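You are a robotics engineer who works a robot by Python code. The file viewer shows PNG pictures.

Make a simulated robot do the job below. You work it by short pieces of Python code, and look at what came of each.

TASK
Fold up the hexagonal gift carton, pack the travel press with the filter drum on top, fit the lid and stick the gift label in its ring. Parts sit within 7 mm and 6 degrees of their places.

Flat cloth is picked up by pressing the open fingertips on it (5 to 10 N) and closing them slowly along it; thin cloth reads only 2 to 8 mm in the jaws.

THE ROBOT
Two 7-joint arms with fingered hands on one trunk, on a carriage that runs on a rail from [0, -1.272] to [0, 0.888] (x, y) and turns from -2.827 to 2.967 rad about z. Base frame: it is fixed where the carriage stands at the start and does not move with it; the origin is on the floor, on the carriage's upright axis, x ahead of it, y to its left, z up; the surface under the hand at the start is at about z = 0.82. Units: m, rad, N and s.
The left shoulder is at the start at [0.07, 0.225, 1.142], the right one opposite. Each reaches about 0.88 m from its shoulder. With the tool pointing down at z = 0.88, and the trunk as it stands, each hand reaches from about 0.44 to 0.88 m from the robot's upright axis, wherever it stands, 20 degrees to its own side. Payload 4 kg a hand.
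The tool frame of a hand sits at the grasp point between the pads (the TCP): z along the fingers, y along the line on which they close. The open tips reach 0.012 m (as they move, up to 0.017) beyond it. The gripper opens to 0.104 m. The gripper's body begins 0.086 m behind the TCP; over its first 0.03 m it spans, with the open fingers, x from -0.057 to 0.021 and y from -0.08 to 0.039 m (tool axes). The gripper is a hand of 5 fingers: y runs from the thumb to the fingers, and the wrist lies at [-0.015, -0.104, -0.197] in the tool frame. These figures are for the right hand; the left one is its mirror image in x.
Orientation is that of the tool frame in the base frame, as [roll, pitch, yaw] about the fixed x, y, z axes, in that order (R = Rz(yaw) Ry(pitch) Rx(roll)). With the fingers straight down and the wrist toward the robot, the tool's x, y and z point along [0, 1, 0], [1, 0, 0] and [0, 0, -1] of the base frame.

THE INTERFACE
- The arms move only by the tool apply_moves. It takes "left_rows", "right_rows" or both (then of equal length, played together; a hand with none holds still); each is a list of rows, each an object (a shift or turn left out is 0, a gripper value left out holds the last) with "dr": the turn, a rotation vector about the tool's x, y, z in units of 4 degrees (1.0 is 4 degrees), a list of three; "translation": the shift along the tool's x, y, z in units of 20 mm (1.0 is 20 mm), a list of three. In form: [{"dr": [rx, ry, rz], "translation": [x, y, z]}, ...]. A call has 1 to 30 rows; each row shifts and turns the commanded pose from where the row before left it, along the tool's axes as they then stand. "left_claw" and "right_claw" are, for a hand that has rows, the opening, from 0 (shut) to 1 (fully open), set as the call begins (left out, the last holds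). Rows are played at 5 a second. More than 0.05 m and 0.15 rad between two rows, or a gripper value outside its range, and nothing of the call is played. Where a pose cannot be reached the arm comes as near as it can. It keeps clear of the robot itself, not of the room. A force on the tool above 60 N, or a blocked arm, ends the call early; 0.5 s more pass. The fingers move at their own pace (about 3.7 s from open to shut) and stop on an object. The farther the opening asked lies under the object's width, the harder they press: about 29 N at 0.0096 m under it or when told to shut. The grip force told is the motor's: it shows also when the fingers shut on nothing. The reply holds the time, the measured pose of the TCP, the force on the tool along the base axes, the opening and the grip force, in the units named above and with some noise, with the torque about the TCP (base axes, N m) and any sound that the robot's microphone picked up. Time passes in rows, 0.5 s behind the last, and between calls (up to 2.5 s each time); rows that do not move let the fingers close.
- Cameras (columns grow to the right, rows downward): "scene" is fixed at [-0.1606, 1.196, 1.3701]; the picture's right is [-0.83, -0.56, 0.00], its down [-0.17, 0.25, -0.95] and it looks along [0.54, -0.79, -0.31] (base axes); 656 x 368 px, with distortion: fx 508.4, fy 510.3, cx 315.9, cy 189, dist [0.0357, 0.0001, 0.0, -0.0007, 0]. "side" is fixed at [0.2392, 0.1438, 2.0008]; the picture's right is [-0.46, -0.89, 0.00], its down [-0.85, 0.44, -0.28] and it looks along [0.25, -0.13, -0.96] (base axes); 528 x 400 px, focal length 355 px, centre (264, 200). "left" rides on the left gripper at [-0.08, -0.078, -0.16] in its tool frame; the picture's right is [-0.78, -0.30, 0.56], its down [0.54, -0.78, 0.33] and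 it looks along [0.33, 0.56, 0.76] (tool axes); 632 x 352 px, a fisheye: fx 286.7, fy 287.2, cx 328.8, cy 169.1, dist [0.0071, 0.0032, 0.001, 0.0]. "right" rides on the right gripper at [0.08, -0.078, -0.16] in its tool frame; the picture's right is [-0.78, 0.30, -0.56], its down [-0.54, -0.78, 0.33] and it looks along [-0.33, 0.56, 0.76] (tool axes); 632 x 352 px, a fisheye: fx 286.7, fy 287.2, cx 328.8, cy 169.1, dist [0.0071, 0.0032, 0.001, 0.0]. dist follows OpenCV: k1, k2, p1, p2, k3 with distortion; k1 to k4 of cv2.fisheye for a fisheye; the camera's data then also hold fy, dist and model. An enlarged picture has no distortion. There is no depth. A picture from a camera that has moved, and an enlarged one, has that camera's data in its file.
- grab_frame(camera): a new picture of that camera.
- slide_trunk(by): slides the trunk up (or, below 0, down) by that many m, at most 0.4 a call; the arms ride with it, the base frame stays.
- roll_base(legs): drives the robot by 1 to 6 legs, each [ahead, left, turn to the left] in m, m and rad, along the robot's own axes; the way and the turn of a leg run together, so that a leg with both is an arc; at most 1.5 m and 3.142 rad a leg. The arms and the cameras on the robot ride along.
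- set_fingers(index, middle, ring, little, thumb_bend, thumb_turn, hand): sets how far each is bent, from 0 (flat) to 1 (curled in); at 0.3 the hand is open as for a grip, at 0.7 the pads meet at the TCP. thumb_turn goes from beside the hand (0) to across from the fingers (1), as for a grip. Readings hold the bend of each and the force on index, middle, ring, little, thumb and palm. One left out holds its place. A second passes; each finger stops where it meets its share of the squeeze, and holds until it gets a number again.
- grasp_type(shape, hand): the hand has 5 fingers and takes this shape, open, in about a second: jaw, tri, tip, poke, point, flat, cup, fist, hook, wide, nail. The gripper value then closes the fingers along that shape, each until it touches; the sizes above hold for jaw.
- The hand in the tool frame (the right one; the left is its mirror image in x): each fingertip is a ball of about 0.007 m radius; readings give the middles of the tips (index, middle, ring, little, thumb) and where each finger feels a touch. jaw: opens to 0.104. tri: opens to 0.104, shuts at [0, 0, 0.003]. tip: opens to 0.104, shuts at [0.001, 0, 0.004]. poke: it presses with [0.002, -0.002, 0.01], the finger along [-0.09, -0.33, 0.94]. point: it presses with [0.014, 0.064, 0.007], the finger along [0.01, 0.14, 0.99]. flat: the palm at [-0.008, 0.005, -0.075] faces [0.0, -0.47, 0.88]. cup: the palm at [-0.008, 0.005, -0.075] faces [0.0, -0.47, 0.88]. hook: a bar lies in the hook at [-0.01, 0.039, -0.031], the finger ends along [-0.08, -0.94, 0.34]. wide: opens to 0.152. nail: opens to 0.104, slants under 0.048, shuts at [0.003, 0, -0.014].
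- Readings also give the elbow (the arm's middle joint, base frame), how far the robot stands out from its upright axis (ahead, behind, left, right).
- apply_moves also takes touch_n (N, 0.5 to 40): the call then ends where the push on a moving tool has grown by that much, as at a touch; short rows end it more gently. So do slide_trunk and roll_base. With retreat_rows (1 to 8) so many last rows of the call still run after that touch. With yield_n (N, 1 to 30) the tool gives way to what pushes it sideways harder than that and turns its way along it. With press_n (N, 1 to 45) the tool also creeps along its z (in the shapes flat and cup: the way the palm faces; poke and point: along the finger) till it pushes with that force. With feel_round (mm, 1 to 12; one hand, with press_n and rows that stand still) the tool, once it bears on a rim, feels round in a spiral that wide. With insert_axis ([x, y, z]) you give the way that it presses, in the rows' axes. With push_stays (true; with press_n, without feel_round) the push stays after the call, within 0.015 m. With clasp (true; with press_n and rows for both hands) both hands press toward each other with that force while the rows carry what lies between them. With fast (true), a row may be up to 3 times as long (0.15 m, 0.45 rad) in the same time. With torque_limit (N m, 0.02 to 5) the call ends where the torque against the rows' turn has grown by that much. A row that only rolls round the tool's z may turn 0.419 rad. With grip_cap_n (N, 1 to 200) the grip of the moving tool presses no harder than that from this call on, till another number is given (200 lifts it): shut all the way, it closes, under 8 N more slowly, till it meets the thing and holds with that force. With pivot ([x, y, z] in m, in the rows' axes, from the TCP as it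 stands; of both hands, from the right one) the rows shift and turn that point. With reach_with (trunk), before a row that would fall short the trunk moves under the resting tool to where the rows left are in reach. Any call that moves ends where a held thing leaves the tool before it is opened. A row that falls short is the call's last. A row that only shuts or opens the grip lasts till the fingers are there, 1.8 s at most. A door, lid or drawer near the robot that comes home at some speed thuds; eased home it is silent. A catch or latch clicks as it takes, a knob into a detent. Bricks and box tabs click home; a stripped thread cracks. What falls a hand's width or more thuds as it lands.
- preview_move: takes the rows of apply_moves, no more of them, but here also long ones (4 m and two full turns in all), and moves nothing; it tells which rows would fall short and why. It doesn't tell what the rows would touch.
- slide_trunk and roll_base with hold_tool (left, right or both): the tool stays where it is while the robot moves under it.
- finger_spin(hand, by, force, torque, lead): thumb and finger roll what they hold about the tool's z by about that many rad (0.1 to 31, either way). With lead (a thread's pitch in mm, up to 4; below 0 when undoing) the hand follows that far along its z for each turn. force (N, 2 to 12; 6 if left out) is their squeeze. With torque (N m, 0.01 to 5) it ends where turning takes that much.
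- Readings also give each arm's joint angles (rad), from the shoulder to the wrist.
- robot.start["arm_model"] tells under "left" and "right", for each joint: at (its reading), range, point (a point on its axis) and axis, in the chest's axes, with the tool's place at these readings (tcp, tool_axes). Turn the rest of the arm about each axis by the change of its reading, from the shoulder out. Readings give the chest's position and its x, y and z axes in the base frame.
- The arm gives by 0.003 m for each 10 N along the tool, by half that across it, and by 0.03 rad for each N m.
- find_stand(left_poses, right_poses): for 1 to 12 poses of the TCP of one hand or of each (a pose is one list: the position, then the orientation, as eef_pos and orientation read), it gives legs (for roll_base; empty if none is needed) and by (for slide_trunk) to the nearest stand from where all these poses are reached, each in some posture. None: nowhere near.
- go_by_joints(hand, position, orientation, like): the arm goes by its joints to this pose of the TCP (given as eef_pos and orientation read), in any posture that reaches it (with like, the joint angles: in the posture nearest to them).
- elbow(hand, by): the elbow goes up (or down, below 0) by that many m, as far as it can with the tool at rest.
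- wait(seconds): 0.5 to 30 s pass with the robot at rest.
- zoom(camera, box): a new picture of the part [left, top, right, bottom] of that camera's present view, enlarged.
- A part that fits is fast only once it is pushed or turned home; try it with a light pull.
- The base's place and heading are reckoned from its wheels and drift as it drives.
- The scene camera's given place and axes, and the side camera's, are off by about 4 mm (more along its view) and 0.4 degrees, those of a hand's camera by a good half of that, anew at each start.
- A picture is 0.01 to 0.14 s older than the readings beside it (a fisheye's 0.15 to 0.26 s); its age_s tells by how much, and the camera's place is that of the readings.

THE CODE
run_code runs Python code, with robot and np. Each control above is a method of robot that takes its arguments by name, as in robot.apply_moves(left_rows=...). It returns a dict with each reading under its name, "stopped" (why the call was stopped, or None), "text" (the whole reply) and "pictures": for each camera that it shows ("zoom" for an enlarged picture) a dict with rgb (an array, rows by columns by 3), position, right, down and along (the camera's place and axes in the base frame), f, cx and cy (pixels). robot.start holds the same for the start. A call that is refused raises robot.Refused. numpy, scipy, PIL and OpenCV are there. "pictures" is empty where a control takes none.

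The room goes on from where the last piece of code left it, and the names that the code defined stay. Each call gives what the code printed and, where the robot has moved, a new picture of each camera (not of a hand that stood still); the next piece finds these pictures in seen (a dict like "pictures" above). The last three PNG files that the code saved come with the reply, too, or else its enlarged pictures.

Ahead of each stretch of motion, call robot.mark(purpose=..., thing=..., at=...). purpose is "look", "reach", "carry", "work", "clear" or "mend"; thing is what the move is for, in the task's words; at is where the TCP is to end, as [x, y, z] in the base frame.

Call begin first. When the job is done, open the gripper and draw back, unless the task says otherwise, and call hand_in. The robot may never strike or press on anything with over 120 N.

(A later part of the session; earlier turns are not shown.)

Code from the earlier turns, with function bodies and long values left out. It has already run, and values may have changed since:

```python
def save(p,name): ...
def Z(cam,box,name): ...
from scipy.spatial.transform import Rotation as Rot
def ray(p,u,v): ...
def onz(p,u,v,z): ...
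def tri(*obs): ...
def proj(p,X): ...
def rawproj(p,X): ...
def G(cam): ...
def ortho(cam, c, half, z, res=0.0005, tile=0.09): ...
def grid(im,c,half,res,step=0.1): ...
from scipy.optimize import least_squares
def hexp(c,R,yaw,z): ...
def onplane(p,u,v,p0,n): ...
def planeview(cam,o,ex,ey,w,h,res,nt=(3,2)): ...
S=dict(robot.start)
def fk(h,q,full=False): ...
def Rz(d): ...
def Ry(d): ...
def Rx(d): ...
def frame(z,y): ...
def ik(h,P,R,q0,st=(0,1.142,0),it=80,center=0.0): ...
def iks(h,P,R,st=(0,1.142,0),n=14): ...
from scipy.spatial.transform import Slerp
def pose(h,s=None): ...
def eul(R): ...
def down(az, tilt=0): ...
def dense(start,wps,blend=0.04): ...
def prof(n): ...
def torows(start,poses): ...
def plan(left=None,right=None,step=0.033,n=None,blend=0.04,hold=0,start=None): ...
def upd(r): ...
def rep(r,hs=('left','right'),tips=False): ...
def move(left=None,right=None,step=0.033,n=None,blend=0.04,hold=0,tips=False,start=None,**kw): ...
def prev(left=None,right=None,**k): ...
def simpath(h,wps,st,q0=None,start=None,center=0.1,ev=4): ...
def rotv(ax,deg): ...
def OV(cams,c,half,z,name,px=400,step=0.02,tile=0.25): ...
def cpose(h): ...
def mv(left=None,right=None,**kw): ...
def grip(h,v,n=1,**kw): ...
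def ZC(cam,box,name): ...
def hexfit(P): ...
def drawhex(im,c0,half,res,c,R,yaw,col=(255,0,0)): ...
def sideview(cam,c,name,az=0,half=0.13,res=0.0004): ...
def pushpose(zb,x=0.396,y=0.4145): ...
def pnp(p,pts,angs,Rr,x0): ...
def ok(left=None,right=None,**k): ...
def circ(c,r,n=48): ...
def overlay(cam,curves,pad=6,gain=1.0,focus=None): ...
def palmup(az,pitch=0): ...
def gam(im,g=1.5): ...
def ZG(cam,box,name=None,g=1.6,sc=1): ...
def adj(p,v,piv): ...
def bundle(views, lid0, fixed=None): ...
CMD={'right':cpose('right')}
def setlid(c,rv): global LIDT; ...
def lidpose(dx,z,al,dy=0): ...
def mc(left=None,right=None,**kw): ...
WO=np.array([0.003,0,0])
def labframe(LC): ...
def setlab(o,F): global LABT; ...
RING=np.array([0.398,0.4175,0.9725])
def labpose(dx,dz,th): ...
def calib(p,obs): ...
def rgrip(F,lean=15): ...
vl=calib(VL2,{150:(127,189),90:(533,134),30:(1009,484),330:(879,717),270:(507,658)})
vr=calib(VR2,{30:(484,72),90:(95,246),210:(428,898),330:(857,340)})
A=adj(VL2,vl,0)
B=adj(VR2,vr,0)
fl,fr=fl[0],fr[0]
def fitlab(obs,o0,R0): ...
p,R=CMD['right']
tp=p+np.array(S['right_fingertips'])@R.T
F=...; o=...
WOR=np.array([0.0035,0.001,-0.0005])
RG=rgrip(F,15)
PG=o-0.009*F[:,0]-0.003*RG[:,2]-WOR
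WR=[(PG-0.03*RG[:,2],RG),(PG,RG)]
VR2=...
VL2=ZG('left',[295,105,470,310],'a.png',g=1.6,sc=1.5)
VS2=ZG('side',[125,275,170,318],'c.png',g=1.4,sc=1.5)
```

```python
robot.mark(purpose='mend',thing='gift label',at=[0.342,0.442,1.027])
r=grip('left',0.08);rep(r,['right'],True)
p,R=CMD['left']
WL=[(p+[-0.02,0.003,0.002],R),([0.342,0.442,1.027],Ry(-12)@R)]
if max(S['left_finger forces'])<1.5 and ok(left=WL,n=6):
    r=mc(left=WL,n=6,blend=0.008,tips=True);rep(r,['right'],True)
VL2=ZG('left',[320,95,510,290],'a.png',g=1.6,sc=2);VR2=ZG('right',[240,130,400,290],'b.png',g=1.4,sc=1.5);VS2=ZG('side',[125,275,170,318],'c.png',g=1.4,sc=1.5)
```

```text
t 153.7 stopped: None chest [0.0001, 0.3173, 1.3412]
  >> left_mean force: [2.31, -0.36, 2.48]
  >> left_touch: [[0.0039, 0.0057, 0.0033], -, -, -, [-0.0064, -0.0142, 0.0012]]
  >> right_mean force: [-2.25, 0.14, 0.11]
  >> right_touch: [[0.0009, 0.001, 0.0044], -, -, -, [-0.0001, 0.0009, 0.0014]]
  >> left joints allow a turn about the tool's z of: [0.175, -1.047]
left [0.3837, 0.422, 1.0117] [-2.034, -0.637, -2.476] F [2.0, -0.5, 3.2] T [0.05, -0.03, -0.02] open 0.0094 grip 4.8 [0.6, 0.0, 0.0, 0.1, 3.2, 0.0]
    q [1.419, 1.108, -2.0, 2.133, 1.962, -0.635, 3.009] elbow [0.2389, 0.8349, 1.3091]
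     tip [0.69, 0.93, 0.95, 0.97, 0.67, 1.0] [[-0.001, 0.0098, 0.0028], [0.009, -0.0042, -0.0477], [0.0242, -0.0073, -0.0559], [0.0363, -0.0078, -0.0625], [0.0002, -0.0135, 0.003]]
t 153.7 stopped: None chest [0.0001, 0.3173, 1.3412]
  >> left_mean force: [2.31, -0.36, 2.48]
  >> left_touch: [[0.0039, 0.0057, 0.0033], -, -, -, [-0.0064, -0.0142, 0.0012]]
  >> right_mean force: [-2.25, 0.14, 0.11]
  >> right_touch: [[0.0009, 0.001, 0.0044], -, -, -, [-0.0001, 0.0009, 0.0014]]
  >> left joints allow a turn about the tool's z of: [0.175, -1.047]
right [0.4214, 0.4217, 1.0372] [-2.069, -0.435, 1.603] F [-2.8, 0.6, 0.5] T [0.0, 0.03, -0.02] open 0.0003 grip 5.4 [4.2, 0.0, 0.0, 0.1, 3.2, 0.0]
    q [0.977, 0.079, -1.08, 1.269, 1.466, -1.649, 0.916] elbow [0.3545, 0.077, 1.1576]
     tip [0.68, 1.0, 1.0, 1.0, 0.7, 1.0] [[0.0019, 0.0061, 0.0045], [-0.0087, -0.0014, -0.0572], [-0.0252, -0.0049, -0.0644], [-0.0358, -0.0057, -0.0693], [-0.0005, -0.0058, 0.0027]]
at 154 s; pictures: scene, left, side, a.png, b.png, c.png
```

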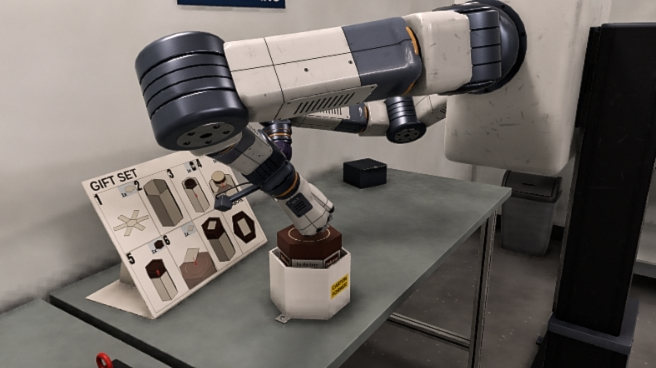

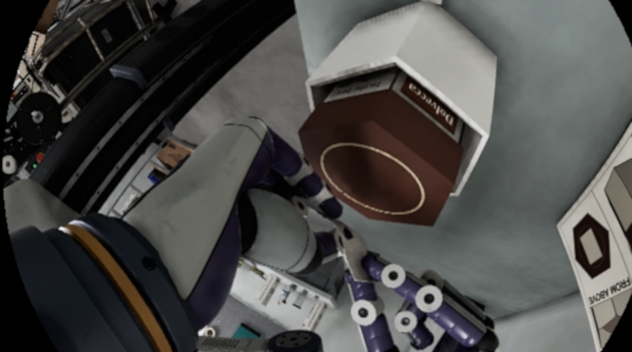

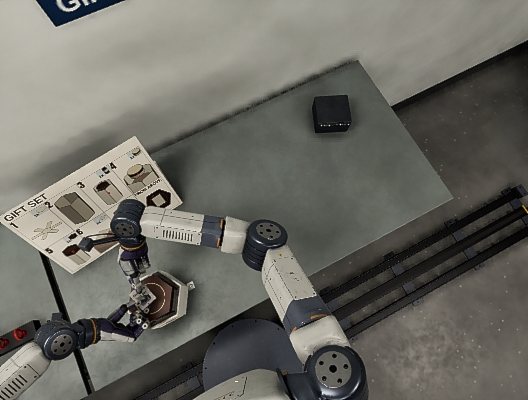

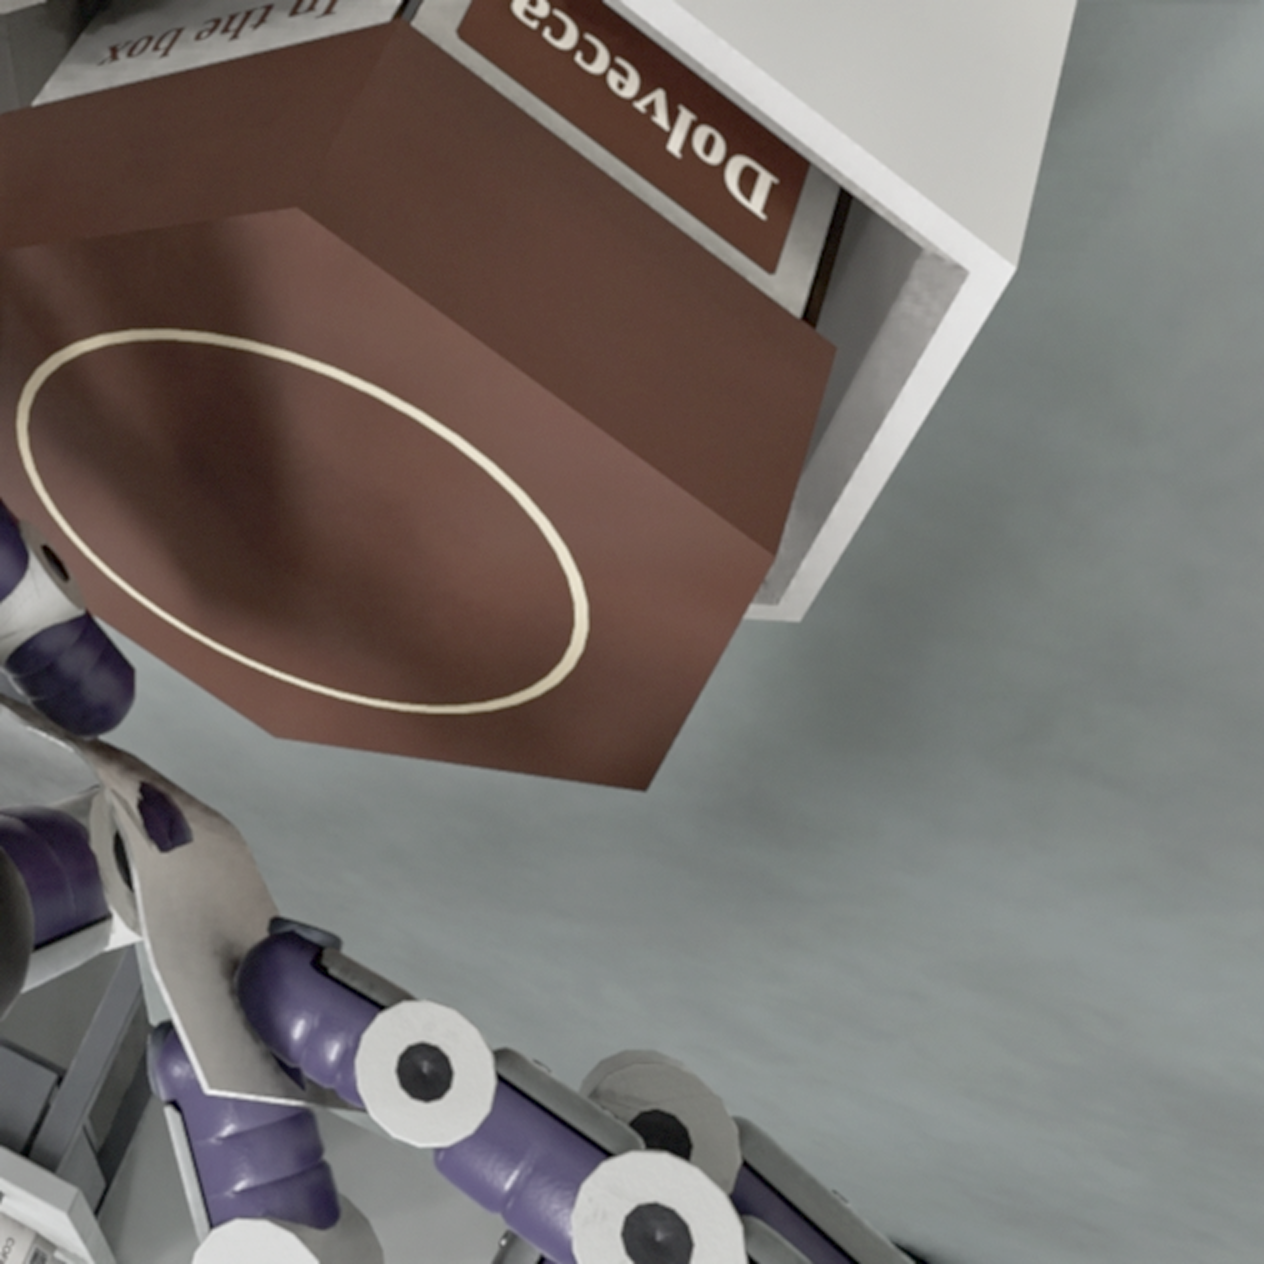

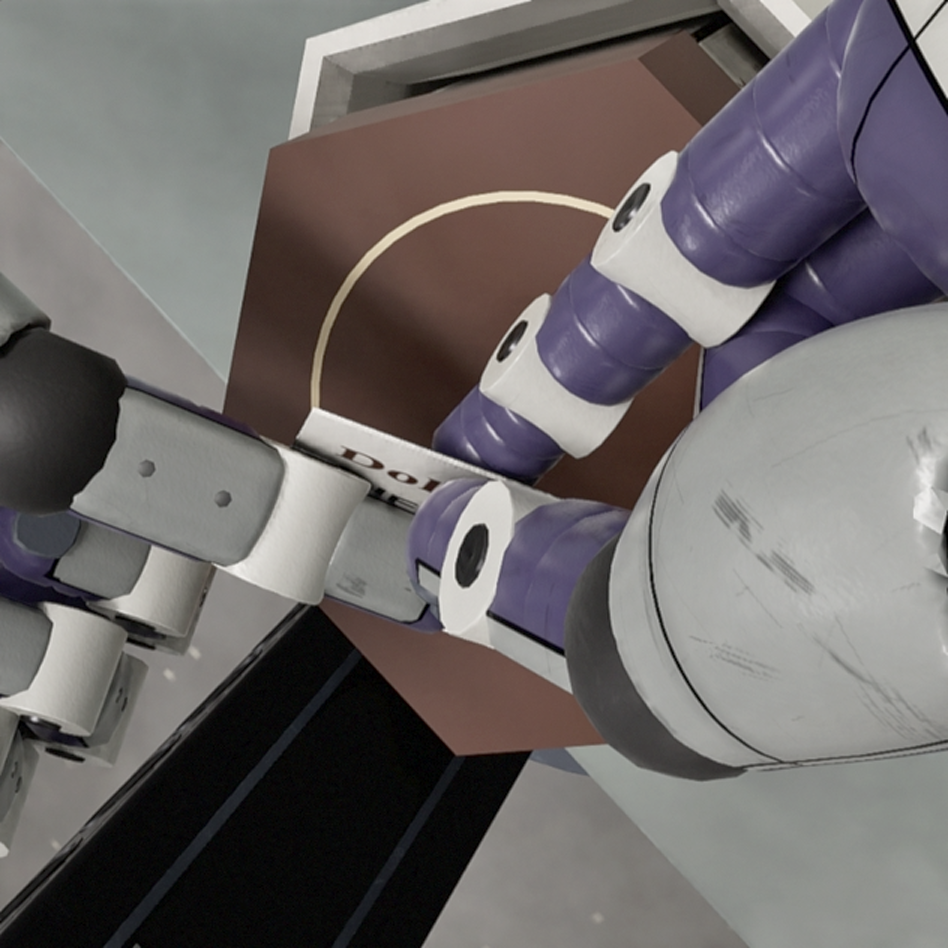

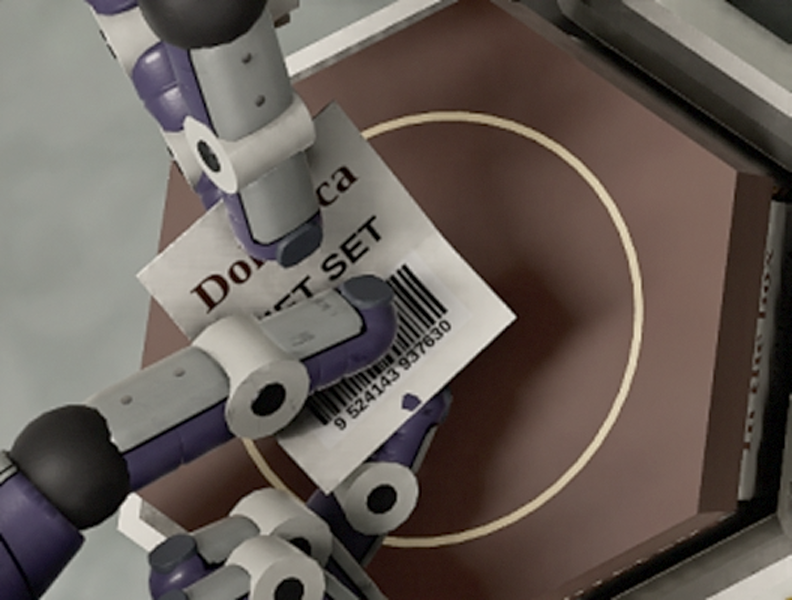

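```python
p,R=CMD['left']
r=mc(left=[(p+[-0.012,0.0,-0.001],R)],n=8,touch_n=5,tips=True);rep(r,['right'],True)
VL2=ZG('left',[300,170,420,300],'a.png',g=1.6,sc=1.5);VS2=ZG('side',[125,278,170,321],'c.png',g=1.4,sc=1.5)
```

```text
t 155.8 stopped: stopped in row 8 (left hand): the held thing left the tool; the commanded pose is now the measured one chest [-0.0, 0.3174, 1.341]
  >> right_touch: [[0.0012, 0.0002, 0.0038], -, -, -, [0.0013, -0.0003, 0.0032]]
  >> left joints allow a turn about the tool's z of: [0.0, -1.047]
  >> stopped in row 8 (left hand): the held thing left the tool; the commanded pose is now the measured one
left [0.3682, 0.4232, 1.0086] [-2.039, -0.641, -2.472] F [0.2, 0.3, 0.3] T [0.0, 0.0, -0.01] open 0.0072 grip 0.1 [0.0, 0.0, 0.1, 0.0, 0.0, 0.0]
    q [1.464, 1.115, -2.082, 2.169, 1.951, -0.593, 3.012] elbow [0.2382, 0.837, 1.3145]
     tip [0.66, 0.93, 0.95, 0.96, 0.67, 1.0] [[-0.0007, 0.0112, 0.0042], [0.009, -0.0042, -0.0477], [0.0249, -0.0057, -0.0559], [0.0363, -0.0078, -0.0625], [0.0001, -0.0118, 0.0026]]
   err left [-0.0011  0.0002 -0.0006] [-0.1  0.1 -0.1]
t 155.8 stopped: stopped in row 8 (left hand): the held thing left the tool; the commanded pose is now the measured one chest [-0.0, 0.3174, 1.341]
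  >> right_touch: [[0.0012, 0.0002, 0.0038], -, -, -, [0.0013, -0.0003, 0.0032]]
  >> left joints allow a turn about the tool's z of: [0.0, -1.047]
  >> stopped in row 8 (left hand): the held thing left the tool; the commanded pose is now the measured one
right [0.4236, 0.4186, 1.0405] [-2.071, -0.437, 1.604] F [-0.2, -0.5, 0.1] T [0.06, 0.01, 0.03] open 0.0003 grip 4.9 [4.3, 0.0, 0.0, 0.0, 4.5, 0.1]
    q [0.983, 0.077, -1.077, 1.264, 1.468, -1.651, 0.915] elbow [0.357, 0.084, 1.1616]
     tip [0.69, 1.0, 1.0, 1.0, 0.7, 1.0] [[0.0006, 0.0048, 0.0047], [-0.0087, -0.0014, -0.0572], [-0.0252, -0.0049, -0.0644], [-0.0358, -0.0057, -0.0693], [-0.0005, -0.0058, 0.0027]]
at 156 s; pictures: scene, left, side, a.png, c.png
```

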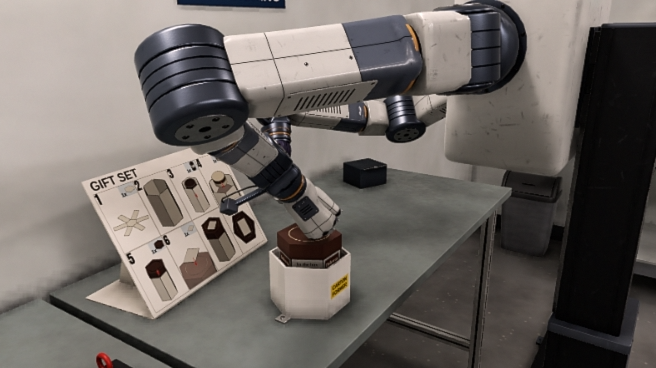

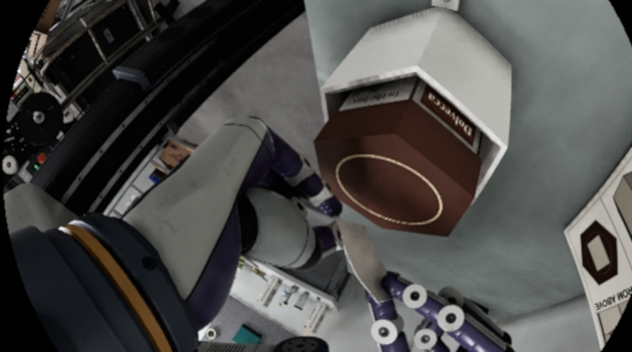

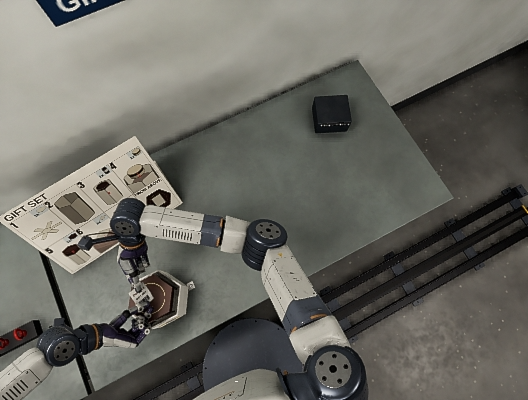

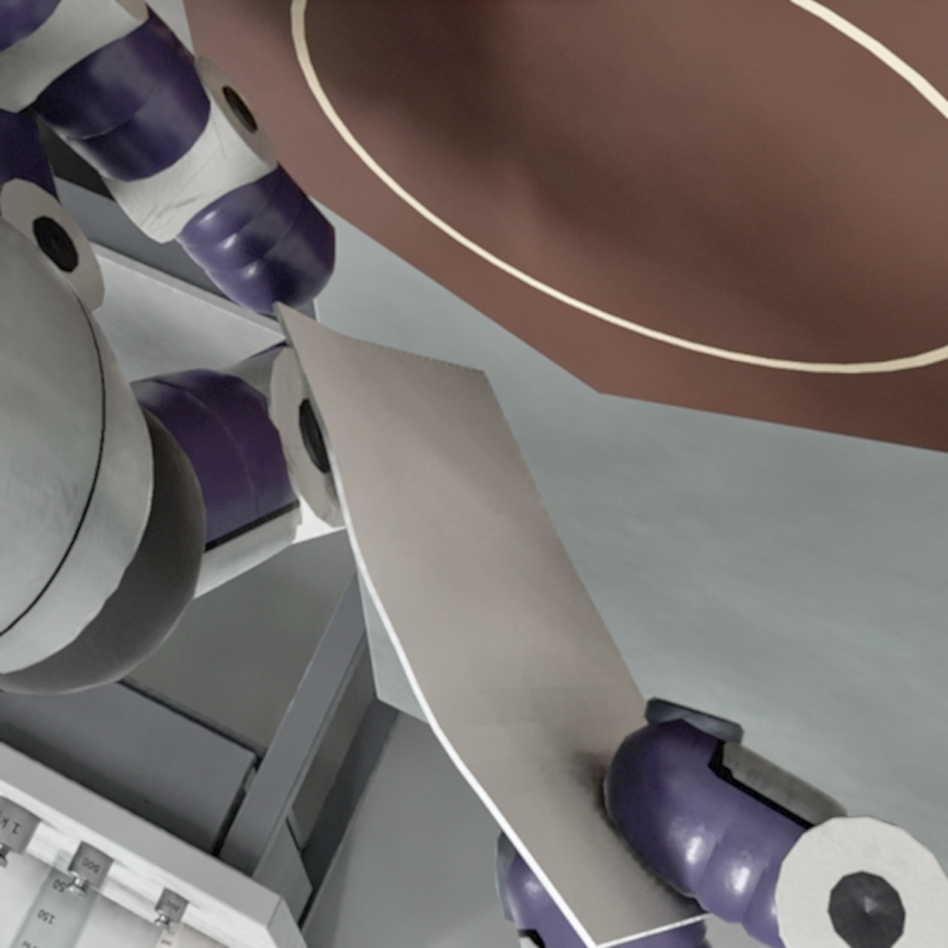

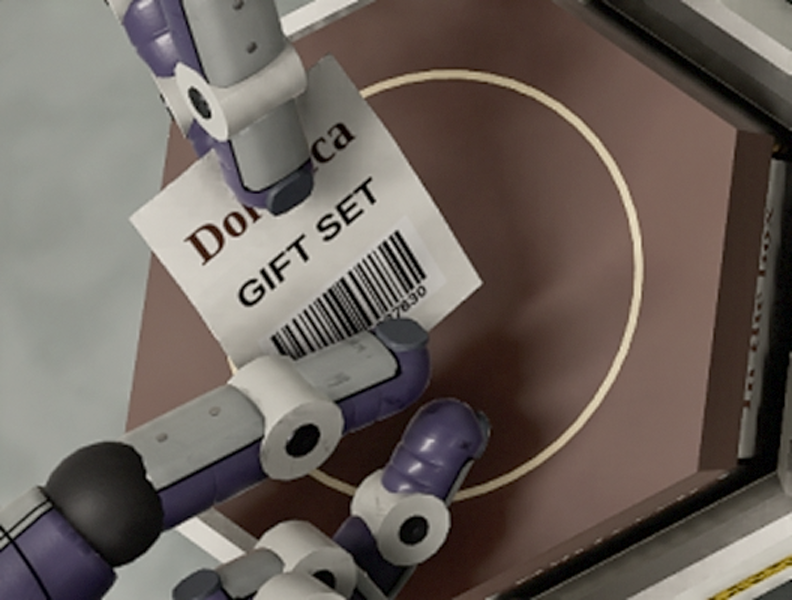

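```python
p,R=CMD['left']
WL=[(p+[-0.012,0.002,0.003],Ry(-3)@R),([0.340,0.442,1.027],Ry(-14)@R)]
if ok(left=WL,n=5):
    r=mc(left=WL,n=5,blend=0.008,tips=True);rep(r,['right'],True)
VL2=ZG('left',[325,95,510,290],'a.png',g=1.6,sc=2);VR2=ZG('right',[240,130,400,290],'b.png',g=1.4,sc=1.5);VS2=ZG('side',[125,275,170,318],'c.png',g=1.4,sc=1.5)
```

```text
left hand would fall short: row 5 (row 5: joint 3, 7 at its end (1 is at the shoulder); short by 0.004 m and 0.035 rad; another posture of the arm reaches the last pose; with reach_with the robot looks for a place from which the rows are in reach)
left fingertips at the last pose, as now bent (base frame): [[0.337, 0.44, 1.016], [0.315, 0.479, 1.047], [0.3, 0.478, 1.058], [0.291, 0.478, 1.066], [0.347, 0.44, 1.037]]
at 156 s; pictures: scene, side, a.png, b.png, c.png
```

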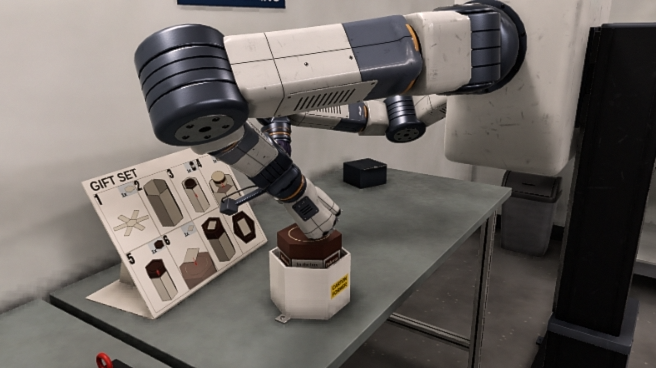

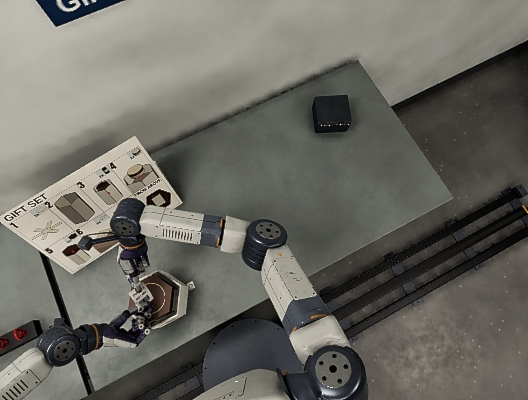

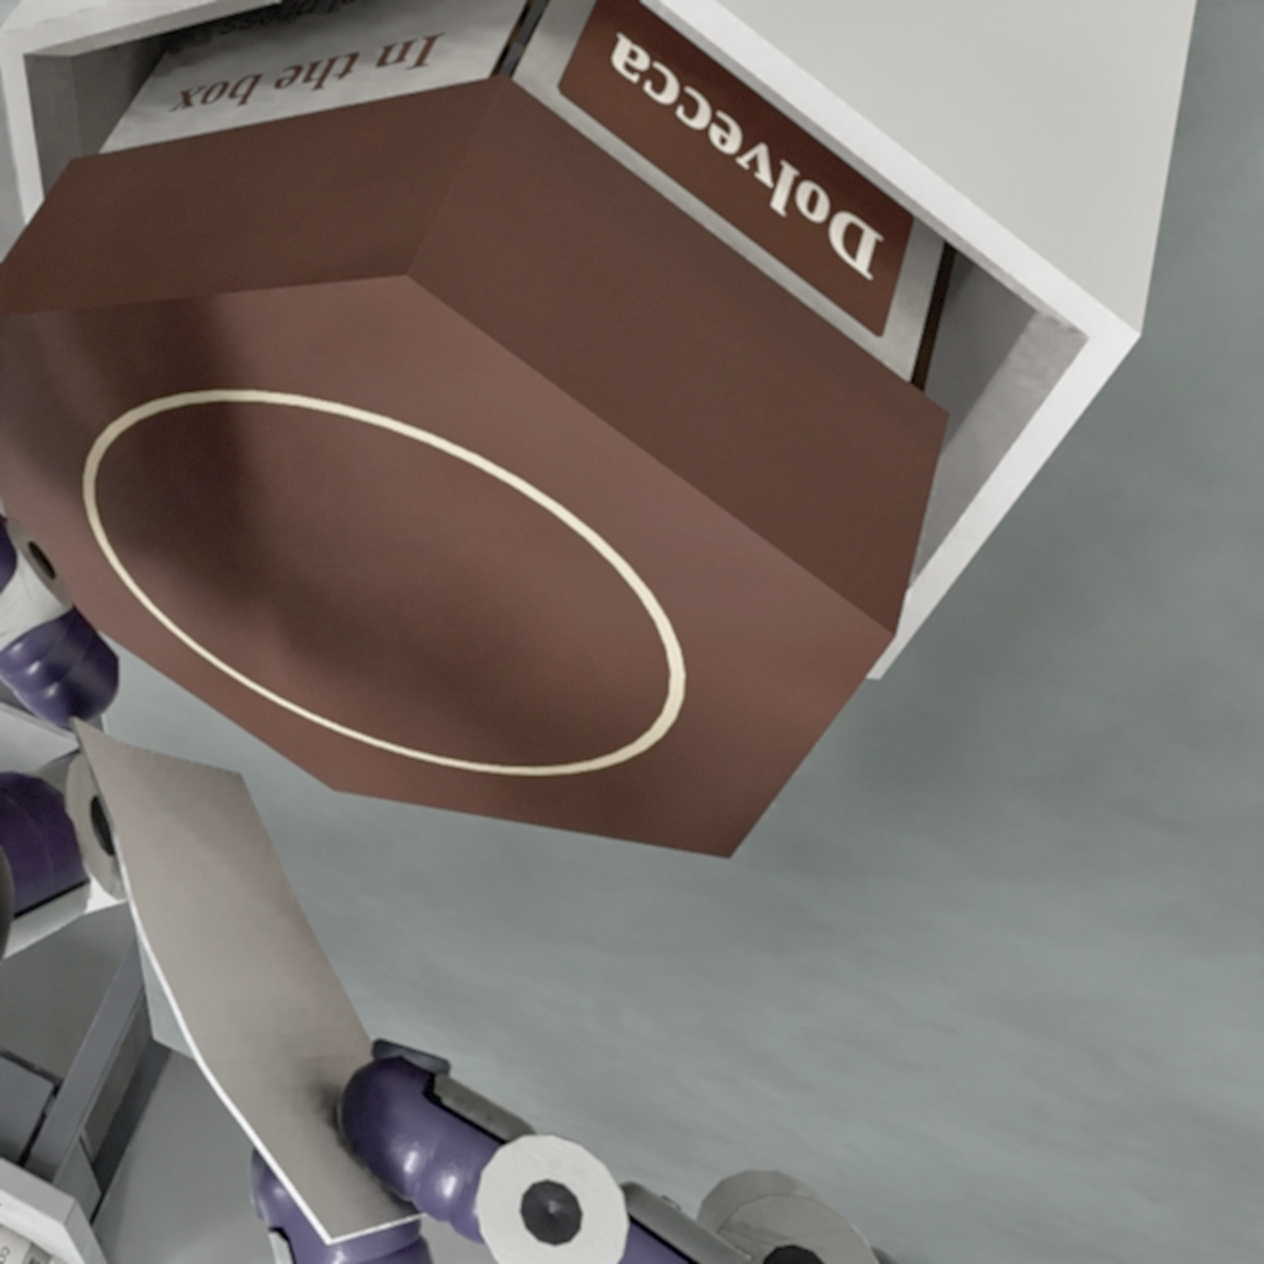

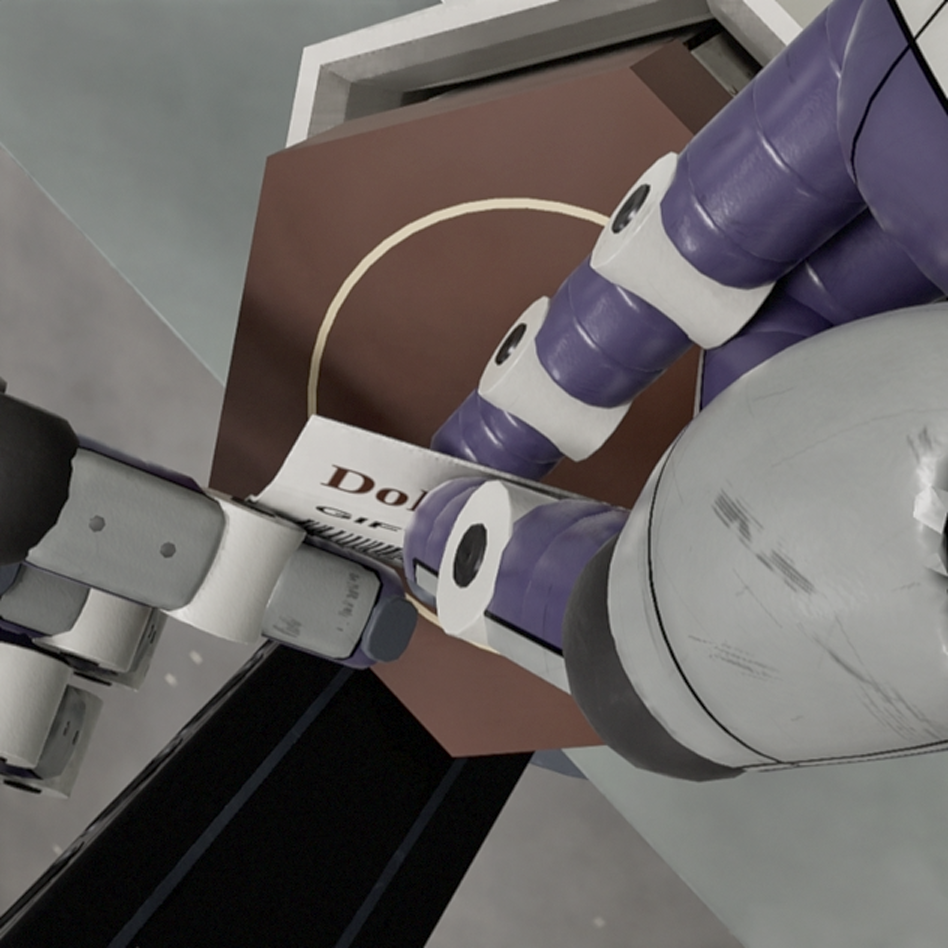

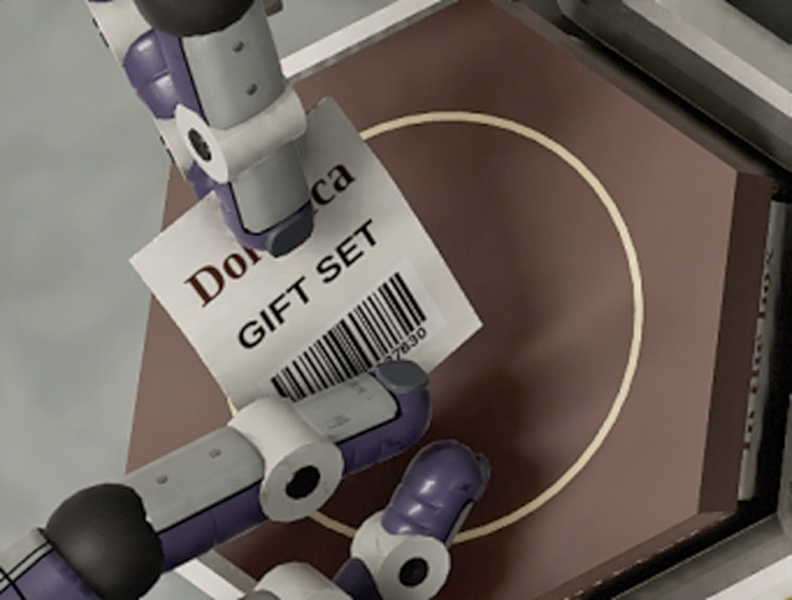

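```python
p,R=CMD['left']
PT=np.array([-0.0125,0.063,0.0])
def presspose(dx,dy,dz,az=-70): 
    Rr=down(az);return (RING+[dx,dy,dz+0.0085]-WO-Rr@PT,Rr)
for name,Rn,pn in (('a',Rz(-10)@Ry(-20)@R,[0.34,0.455,1.027]),('b',Rz(-15)@Ry(-30)@R,[0.34,0.46,1.03]),('c',Rx(15)@Rz(-8)@Ry(-20)@R,[0.34,0.45,1.027]),('d',Rx(20)@Ry(-25)@R,[0.34,0.445,1.025])):
    sl=Slerp([0,1],Rot.from_matrix([R,Rn]))
    WL=[(p+[-0.012,0.005,0.003],sl(0.2).as_matrix()),(pn,Rn)]
    print(name,ok(left=WL,n=7,blend=0.008),ok(left=WL+[presspose(-0.035,0.0,0.05)],step=0.036))
    q=simpath('left',WL+[presspose(-0.035,0,0.05)],(0.317,1.341,0),ev=5)
```

```text
left hand would fall short: row 8, 9, 10, 11, 12, 13, 14, 15, 16, 17, 18, 19, 20, 21, 22, 23, 24, 25, 26, 27 (row 8: joint 3, 7 at its end (1 is at the shoulder); short by 0.002 m and 0.07 rad; another posture of the arm reaches the last pose; with reach_with the robot looks for a place from which the rows are in reach)
left fingertips at the last pose, as now bent (base frame): [[0.353, 0.471, 1.027], [0.357, 0.488, 1.078], [0.371, 0.495, 1.087], [0.381, 0.501, 1.093], [0.346, 0.492, 1.028]]
a True False
[0.37 0.42 1.01] [ 1.45  1.11 -2.07  2.16  1.95 -0.6   3.  ] e0.002 m0.00 [0.24 0.84 1.31]
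[0.34 0.46 1.03] [ 1.15  1.37 -1.79  2.32  1.71 -0.59  2.84] e0.000 m0.16 [0.15 0.87 1.3 ]
[0.34 0.46 1.03] [ 1.1   1.38 -1.74  2.34  1.68 -0.56  3.  ] e0.023 m0.00 [0.14 0.87 1.3 ]
[0.34 0.46 1.03] [ 1.13  1.38 -1.78  2.35  1.67 -0.54  3.  ] e0.060 m0.00 [0.14 0.87 1.3 ]
[0.34 0.46 1.03] [ 1.17  1.39 -1.82  2.37  1.64 -0.52  3.  ] e0.098 m0.00 [0.14 0.87 1.3 ]
[0.34 0.46 1.03] [ 1.18  1.4  -1.84  2.38  1.61 -0.5   3.  ] e0.138 m0.00 [0.14 0.87 1.31]
[0.34 0.46 1.03] [ 1.15  1.4  -1.81  2.4   1.57 -0.49  3.  ] e0.180 m0.00 [0.14 0.87 1.31]
[0.34 0.46 1.03] [ 1.07  1.41 -1.74  2.42  1.52 -0.49  3.  ] e0.224 m0.00 [0.13 0.87 1.3 ]
[0.34 0.46 1.03] [ 0.94  1.42 -1.62  2.44  1.46 -0.49  3.  ] e0.269 m0.00 [0.13 0.88 1.3 ]
[0.34 0.46 1.03] [ 0.77  1.43 -1.45  2.46  1.4  -0.5   3.  ] e0.313 m0.00 [0.12 0.88 1.29]
[0.34 0.47 1.03] [ 0.55  1.42 -1.22  2.48  1.34 -0.53  3.  ] e0.357 m0.00 [0.11 0.88 1.29]
[0.34 0.47 1.03] [ 0.24  1.4  -0.91  2.49  1.29 -0.57  3.  ] e0.398 m0.00 [0.1  0.87 1.27]
[0.34 0.47 1.03] [-0.27  1.2  -0.32  2.51  1.26 -0.82  3.  ] e0.413 m0.00 [0.06 0.86 1.22]
[0.35 0.47 1.03] [-0.23 -0.04  0.25  2.51  0.96 -2.01  3.  ] e0.310 m0.00 [0.   0.56 1.01]
[0.35 0.47 1.03] [ 0.35 -0.4   0.64  2.51 -0.05 -2.01  3.  ] e0.348 m0.00 [0.19 0.42 1.05]
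[0.35 0.47 1.03] [ 0.63 -0.4   0.81  2.51 -0.58 -2.01  2.8 ] e0.427 m0.00 [0.26 0.42 1.09]
[0.35 0.47 1.03] [ 1.69 -0.4   2.31  2.51 -1.03 -1.88  2.15] e0.160 m0.00 [0.39 0.42 1.34]
[0.35 0.47 1.03] [ 2.02 -0.4   2.57  2.46 -1.16 -1.49  2.17] e0.063 m0.00 [0.36 0.42 1.46]
[0.35 0.47 1.03] [ 2.03 -0.4   2.57  2.46 -1.15 -1.47  2.29] e0.067 m0.00 [0.36 0.42 1.47]
[0.35 0.47 1.03] [ 2.05 -0.4   2.57  2.46 -1.15 -1.45  2.41] e0.069 m0.00 [0.36 0.42 1.47]
[0.35 0.48 1.03] [ 2.06 -0.4   2.57  2.45 -1.15 -1.43  2.53] e0.071 m0.00 [0.36 0.42 1.48]
[0.35 0.48 1.03] [ 2.07 -0.4   2.57  2.45 -1.15 -1.41  2.65] e0.073 m0.00 [0.36 0.42 1.48]
[0.35 0.48 1.03] [ 2.09 -0.4   2.57  2.44 -1.16 -1.39  2.77] e0.073 m0.00 [0.35 0.42 1.48]
[0.35 0.48 1.03] [ 2.09 -0.4   2.57  2.43 -1.16 -1.37  2.89] e0.073 m0.00 [0.35 0.42 1.48]
[0.35 0.48 1.03] [ 2.1  -0.4   2.57  2.41 -1.17 -1.35  3.  ] e0.072 m0.00 [0.35 0.42 1.49]
[0.35 0.48 1.03] [ 2.14 -0.4   2.57  2.4  -1.2  -1.28  3.  ] e0.085 m0.00 [0.35 0.42 1.5 ]
[0.35 0.48 1.03] [ 2.18 -0.4   2.57  2.39 -1.24 -1.21  3.  ] e0.116 m0.00 [0.34 0.42 1.51]
Traceback (most recent call last):
  File "code84", line 9, in <module>
    print(name,ok(left=WL,n=7,blend=0.008),ok(left=WL+[presspose(-0.035,0.0,0.05)],step=0.036))
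                                           ~~^^^^^^^^^^^^^^^^^^^^^^^^^^^^^^^^^^^^^^^^^^^^^^^^^
  File "code44", line 4, in ok
    rows,PP=plan(left,right,start=st,**k);t=robot.preview_move(**rows)['text']
                                            ~~~~~~~~~~~~~~~~~~^^^^^^^^
Refused: the rows must be a list of 1 to 30 entries
at 156 s; pictures: scene, side
```

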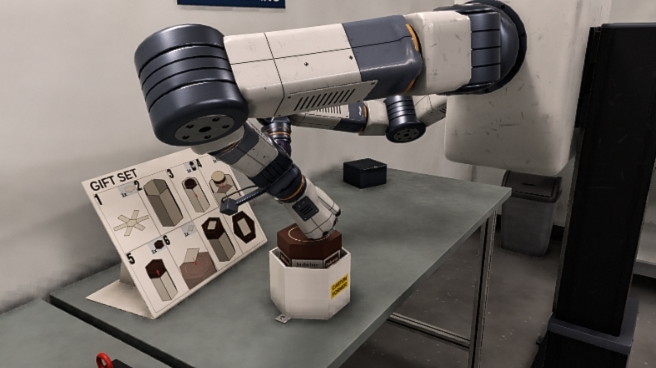

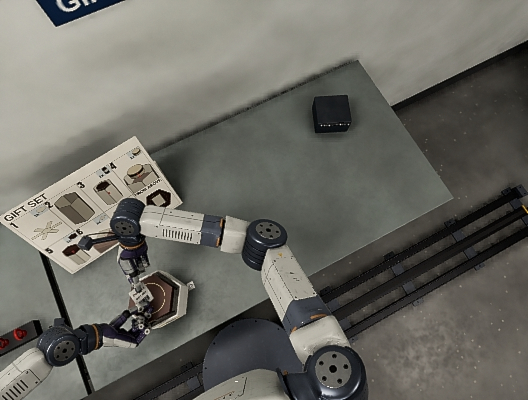

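```python
p,R=CMD['left']
PT=np.array([-0.011,0.0925,-0.019]);RQ=palmup(-75,33)
def presspose(dx,dy,dz): return (RING+[dx,dy,dz+0.0085]-WO-RQ@PT,RQ)
sl=Slerp([0,1],Rot.from_matrix([R,RQ]))
WL=[(p+[-0.016,0.008,0.004],Rz(-3)@Ry(-6)@R),([0.345,0.415,1.045],sl(0.5).as_matrix()),presspose(-0.05,0,0.04)]
q=simpath('left',WL,(0.317,1.341,0),ev=2)
q=simpath('left',[presspose(-0.022,0,0),presspose(0.025,0.015,0)],(0.317,1.341,0),q,WL[-1],ev=2)
print(ok(left=WL,blend=0.012,step=0.028))
```

```text
[0.37 0.42 1.01] [ 1.45  1.11 -2.07  2.16  1.95 -0.6   3.  ] e0.002 m0.00 [0.24 0.84 1.31]
[0.36 0.43 1.01] [ 1.45  1.15 -2.07  2.22  1.83 -0.59  3.  ] e0.004 m0.00 [0.22 0.85 1.31]
[0.35 0.42 1.02] [ 1.51  1.15 -2.1   2.28  1.71 -0.61  3.  ] e0.029 m0.00 [0.22 0.84 1.32]
[0.35 0.42 1.03] [ 1.47  1.14 -2.    2.33  1.57 -0.71  3.  ] e0.061 m0.00 [0.23 0.84 1.32]
[0.35 0.41 1.04] [ 1.24  1.14 -1.69  2.37  1.44 -0.9   3.  ] e0.084 m0.00 [0.22 0.84 1.29]
[0.35 0.4  1.05] [ 0.89  1.05 -1.25  2.41  1.33 -1.17  3.  ] e0.092 m0.00 [0.22 0.83 1.23]
[0.35 0.38 1.07] [ 0.4   0.69 -0.64  2.43  1.14 -1.71  3.  ] e0.057 m0.00 [0.19 0.75 1.11]
[0.35 0.37 1.08] [ 0.32  0.39 -0.51  2.45  0.94 -2.01  3.  ] e0.015 m0.00 [0.19 0.66 1.04]
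[0.35 0.35 1.09] [ 0.42  0.37 -0.62  2.45  0.9  -2.01  3.  ] e0.028 m0.00 [0.21 0.66 1.05]
[0.35 0.35 1.09] [ 0.42  0.37 -0.62  2.45  0.9  -2.01  3.  ] e0.028 m0.00 [0.21 0.66 1.05]
[0.38 0.35 1.06] [ 0.4   0.42 -0.62  2.33  0.86 -1.93  2.94] e0.000 m0.06 [0.21 0.67 1.06]
[0.43 0.37 1.05] [ 0.45  0.44 -0.6   2.19  0.89 -1.87  2.85] e0.000 m0.14 [0.22 0.68 1.07]
left hand would fall short: row 4, 5, 6, 7, 8, 9, 10 (row 4: joint 3, 7 at its end (1 is at the shoulder); short by 0.004 m and 0.035 rad; another posture of the arm reaches the last pose; with reach_with the robot looks for a place from which the rows are in reach)
left fingertips at the last pose, as now bent (base frame): [[0.352, 0.354, 1.077], [0.333, 0.385, 1.118], [0.316, 0.387, 1.124], [0.304, 0.388, 1.129], [0.354, 0.342, 1.097]]
False
at 156 s; pictures: scene, side
```

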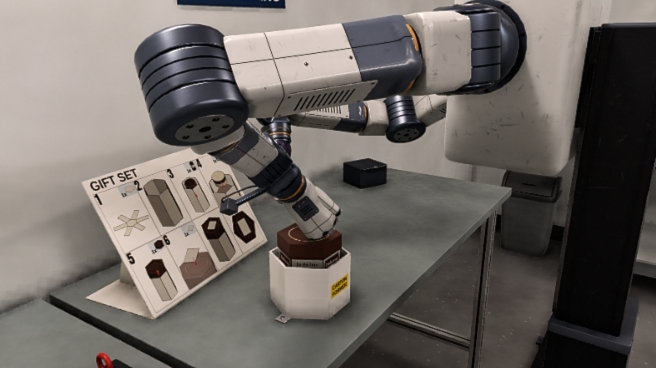

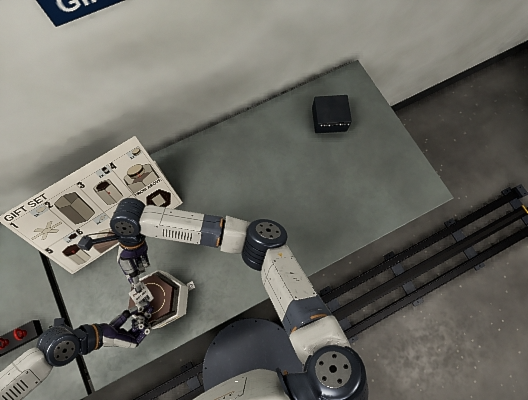

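```python
def spheres(h,P,R,flat=False):
    s=1 if h=='right' else -1
    L=[([0.08,-0.078,-0.16],0.022),([0.04,-0.085,-0.175],0.012),([-0.015,-0.104,-0.197],0.055),([-0.015,-0.06,-0.14],0.04),([-0.015,-0.03,-0.112],0.035),([0.0,0.01,-0.093],0.024),([-0.035,0.01,-0.093],0.024),
       ([0,-0.027,-0.075],0.016),([0,-0.022,-0.02],0.012),([0,-0.008,0.003],0.008),([-0.01,0.025,-0.038],0.012),([-0.043,0.022,-0.042],0.012),([0.012,0.035,-0.086],0.011)]
    L+=[([0.011,0.065,-0.052],0.011),([0.011,0.0925,-0.019],0.008)] if flat else [([0.007,0.027,-0.036],0.011),([0.003,0.016,-0.009],0.011)]
    return np.array([P+R@(np.array(c)*[s,1,1]) for c,_ in L]),np.array([r for _,r in L])
def clear(a,b): return (np.linalg.norm(a[0][:,None]-b[0][None],axis=2)-a[1][:,None]-b[1][None]).min()
Rpl=rgrip(Ry(-35),15);SRp=spheres('right',np.array([0.409,0.4165,1.003]),Rpl);SRn=spheres('right',*CMD['right'])
res=[]
for az in (-95,-110,-130,-155,-180):
  for a_ in (0,12,24):
    for b_ in (0,15,28):
        Rr=Rx(-b_)@Ry(-a_)@palmup(az,33)
        P=RING+[-0.022,0,0.0085]-WO-Rr@PT
        q,e,mg,el=ik('left',P,Rr,[1.2,0.9,-1.6,2.2,1.7,-1.0,2.2],(0.317,1.341,0),it=60,center=0.3)
        st_=np.degrees(np.arcsin(-(Rr@[0,0.65,0.76])[2]))
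        res.append((az,a_,b_,round(e,3),round(mg,2),round(clear(spheres('left',P,Rr,True),SRp),3),round(clear(spheres('left',P+[-0.028,0,0.04],Rr,True),SRn),3),round(st_),round(np.degrees(Rot.from_matrix(Rr@R.T).magnitude())),q.round(1)))
for t in res:
    if t[3]<0.002 and t[4]>0.12: print(*t)
```

```text
-95 0 0 0.0 0.18 0.015 0.055 74 58 [ 0.8  0.7 -1.   2.3  1.2 -1.5  2.8]
-95 0 15 0.0 0.21 0.018 0.056 59 55 [ 0.8  1.  -1.1  2.3  1.4 -1.1  2.6]
-95 0 28 0.0 0.26 0.023 0.058 46 56 [ 0.8  1.2 -1.3  2.3  1.7 -0.8  2.3]
-110 0 0 0.0 0.25 0.01 0.052 74 70 [ 1.   0.8 -1.3  2.3  1.4 -1.4  2.6]
-110 0 15 0.0 0.25 0.016 0.053 59 69 [ 0.9  1.  -1.3  2.3  1.5 -1.1  2.3]
-110 0 28 0.0 0.3 0.02 0.055 46 70 [ 0.8  1.2 -1.2  2.2  1.8 -0.9  1.9]
-110 12 28 0.0 0.15 0.024 0.059 46 74 [ 0.6  1.2 -1.2  2.4  1.4 -0.7  2.1]
-130 0 0 0.0 0.31 -0.004 0.048 74 87 [ 1.2  0.8 -1.5  2.2  1.5 -1.3  2.2]
-130 0 15 0.0 0.3 0.012 0.049 60 87 [ 1.   1.  -1.3  2.2  1.6 -1.2  1.9]
-130 0 28 0.0 0.36 0.016 0.051 48 89 [ 0.8  1.1 -1.2  2.2  1.8 -1.   1.6]
-130 12 0 0.0 0.14 0.016 0.056 77 93 [ 1.   0.8 -1.4  2.4  1.2 -1.4  2.3]
-130 12 15 0.0 0.14 0.019 0.058 62 92 [ 0.8  1.1 -1.3  2.4  1.3 -1.1  2. ]
-130 12 28 0.0 0.2 0.022 0.059 49 92 [ 0.7  1.2 -1.2  2.3  1.5 -0.8  1.7]
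-155 0 0 0.0 0.38 0.001 0.044 74 110 [ 1.3  0.8 -1.6  2.1  1.6 -1.4  1.8]
-155 0 15 0.0 0.37 0.007 0.045 64 111 [ 1.1  1.  -1.4  2.1  1.7 -1.3  1.5]
-155 0 28 0.0 0.41 0.012 0.047 52 113 [ 0.9  1.1 -1.2  2.1  1.8 -1.2  1.2]
-155 12 0 0.0 0.2 0.012 0.053 83 115 [ 1.2  0.8 -1.6  2.3  1.4 -1.4  1.9]
-155 12 15 0.0 0.19 0.015 0.054 68 115 [ 1.   1.  -1.4  2.3  1.4 -1.2  1.6]
-155 12 28 0.0 0.24 0.018 0.055 55 115 [ 0.8  1.2 -1.3  2.3  1.6 -1.   1.3]
-180 0 0 0.0 0.44 0.003 0.043 74 133 [ 1.4  0.7 -1.7  2.1  1.7 -1.5  1.3]
-180 0 15 0.0 0.42 0.004 0.043 68 135 [ 1.2  0.9 -1.5  2.1  1.7 -1.4  1.1]
-180 0 28 0.0 0.45 0.008 0.045 58 137 [ 1.   1.  -1.3  2.1  1.8 -1.3  0.8]
-180 12 0 0.0 0.26 0.011 0.052 86 137 [ 1.4  0.8 -1.7  2.3  1.4 -1.5  1.5]
-180 12 15 0.0 0.23 0.012 0.052 74 138 [ 1.1  1.  -1.5  2.3  1.4 -1.3  1.2]
-180 12 28 0.0 0.27 0.015 0.053 62 139 [ 0.9  1.1 -1.3  2.2  1.5 -1.1  1. ]
at 156 s; pictures: none, as the robot has not moved
```

```python
RQ=Rx(-8)@palmup(-102,33)
R1=Rz(-18)@Ry(-20)@R;sl=Slerp([0,1],Rot.from_matrix([R,R1]))
WL=[(p+[-0.012,0.005,0.003],sl(0.25).as_matrix()),([0.343,0.442,1.027],R1),presspose(-0.048,0,0.035)]
print(WL[-1][0])
rows,PP=plan(left=WL,start={'left':CMD['left']},blend=0.012,step=0.03)
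print([round(float(clear(spheres('left',a,b),SRn)),3) for a,b in PP['left']])
L=np.array([o-a*F[:,0]+b*F[:,1] for a in np.linspace(0,0.06,7) for b in np.linspace(-0.023,0.023,5)])
print([round(float(clear(spheres('left',a,b),(L,np.zeros(len(L))))),3) for a,b in PP['left']])
robot.mark(purpose='reach',thing='gift label',at=presspose(-0.022,0,0)[0].tolist())
if ok(left=WL,blend=0.012,step=0.03):
    r=mc(left=WL,blend=0.012,step=0.03)
    r=upd(robot.set_fingers(index=0.05,hand='left'));rep(r,tips=True)
    VR2=ZG('right',[240,130,400,290],'b.png',g=1.4,sc=1.5);VS2=ZG('side',[125,275,170,318],'c.png',g=1.4,sc=1.5)
    uv=rawproj(G('left'),[0.40,0.4175,0.995])[0];print(uv)
    VL2=ZG('left',[int(uv[0]-85),int(max(0,uv[1]-85)),int(uv[0]+85),int(uv[1]+85)],'a.png',g=1.4,sc=2)
```

```text
[0.3225 0.3649 1.0913]
[0.03, 0.038, 0.044, 0.05, 0.055, 0.058, 0.06, 0.064, 0.065, 0.063, 0.064, 0.066, 0.068]
[0.002, 0.007, 0.012, 0.016, 0.021, 0.028, 0.029, 0.035, 0.037, 0.044, 0.056, 0.065, 0.069]
t 159.0 stopped: None chest [0.0001, 0.3172, 1.3407]
  >> right_touch: [[0.0015, 0.0002, 0.0041], -, -, -, [0.0004, 0.0, 0.0029]]
  >> left joints allow a turn about the tool's z of: [0.175, -1.571]
left [0.3215, 0.365, 1.0913] [-2.012, 0.03, 2.932] F [-0.4, 0.3, 0.7] T [0.01, 0.01, 0.04] open 0.009 grip 0.0 [0.0, 0.0, 0.0, 0.0, 0.0, 0.1]
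    q [1.674, 0.956, -1.974, 2.426, 1.503, -0.846, 2.784] elbow [0.2866, 0.8058, 1.3542]
   err left [-0.001   0.0001  0.    ] [ 0.1 -0.1 -0.1]
t 160.2 stopped: None chest [0.0001, 0.3173, 1.3407]
  >> left_mean force: [0.02, 0.09, 0.03]
  >> right_mean force: [-0.23, -0.24, 0.06]
  >> right_touch: [[0.0004, -0.0003, 0.004], -, -, -, [0.0004, -0.0008, 0.003]]
left [0.3213, 0.3653, 1.0912] [-2.01, 0.031, 2.933] F [0.8, 0.0, -0.1] T [-0.01, -0.02, 0.0] open 0.038 grip 0.1 [0.0, 0.0, 0.0, 0.0, 0.0, 0.0]
    q [1.672, 0.958, -1.976, 2.426, 1.501, -0.845, 2.784] elbow [0.2856, 0.8084, 1.3536]
     fingers [0.43, 0.93, 0.95, 0.96, 0.66, 1.0] [[-0.0058, 0.0401, 0.0059], [0.009, -0.0042, -0.0477], [0.0245, -0.0078, -0.0554], [0.0363, -0.0078, -0.0625], [0.0001, -0.0118, 0.0026]]
right [0.4236, 0.4186, 1.0404] [-2.069, -0.435, 1.603] F [-0.4, -0.3, -0.5] T [0.01, 0.0, 0.0] open 0.0003 grip 5.0 [4.3, 0.0, 0.0, 0.1, 4.5, 0.2]
    q [0.983, 0.077, -1.077, 1.264, 1.47, -1.653, 0.915] elbow [0.3504, 0.0791, 1.1578]
     tip [0.69, 1.0, 1.0, 1.0, 0.7, 1.0] [[0.0006, 0.0048, 0.0047], [-0.0087, -0.0014, -0.0572], [-0.0252, -0.0049, -0.0644], [-0.0358, -0.0057, -0.0693], [-0.0005, -0.0058, 0.0027]]
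[335.1954  49.7653]
at 160 s; pictures: scene, left, side, b.png, c.png, a.png
```

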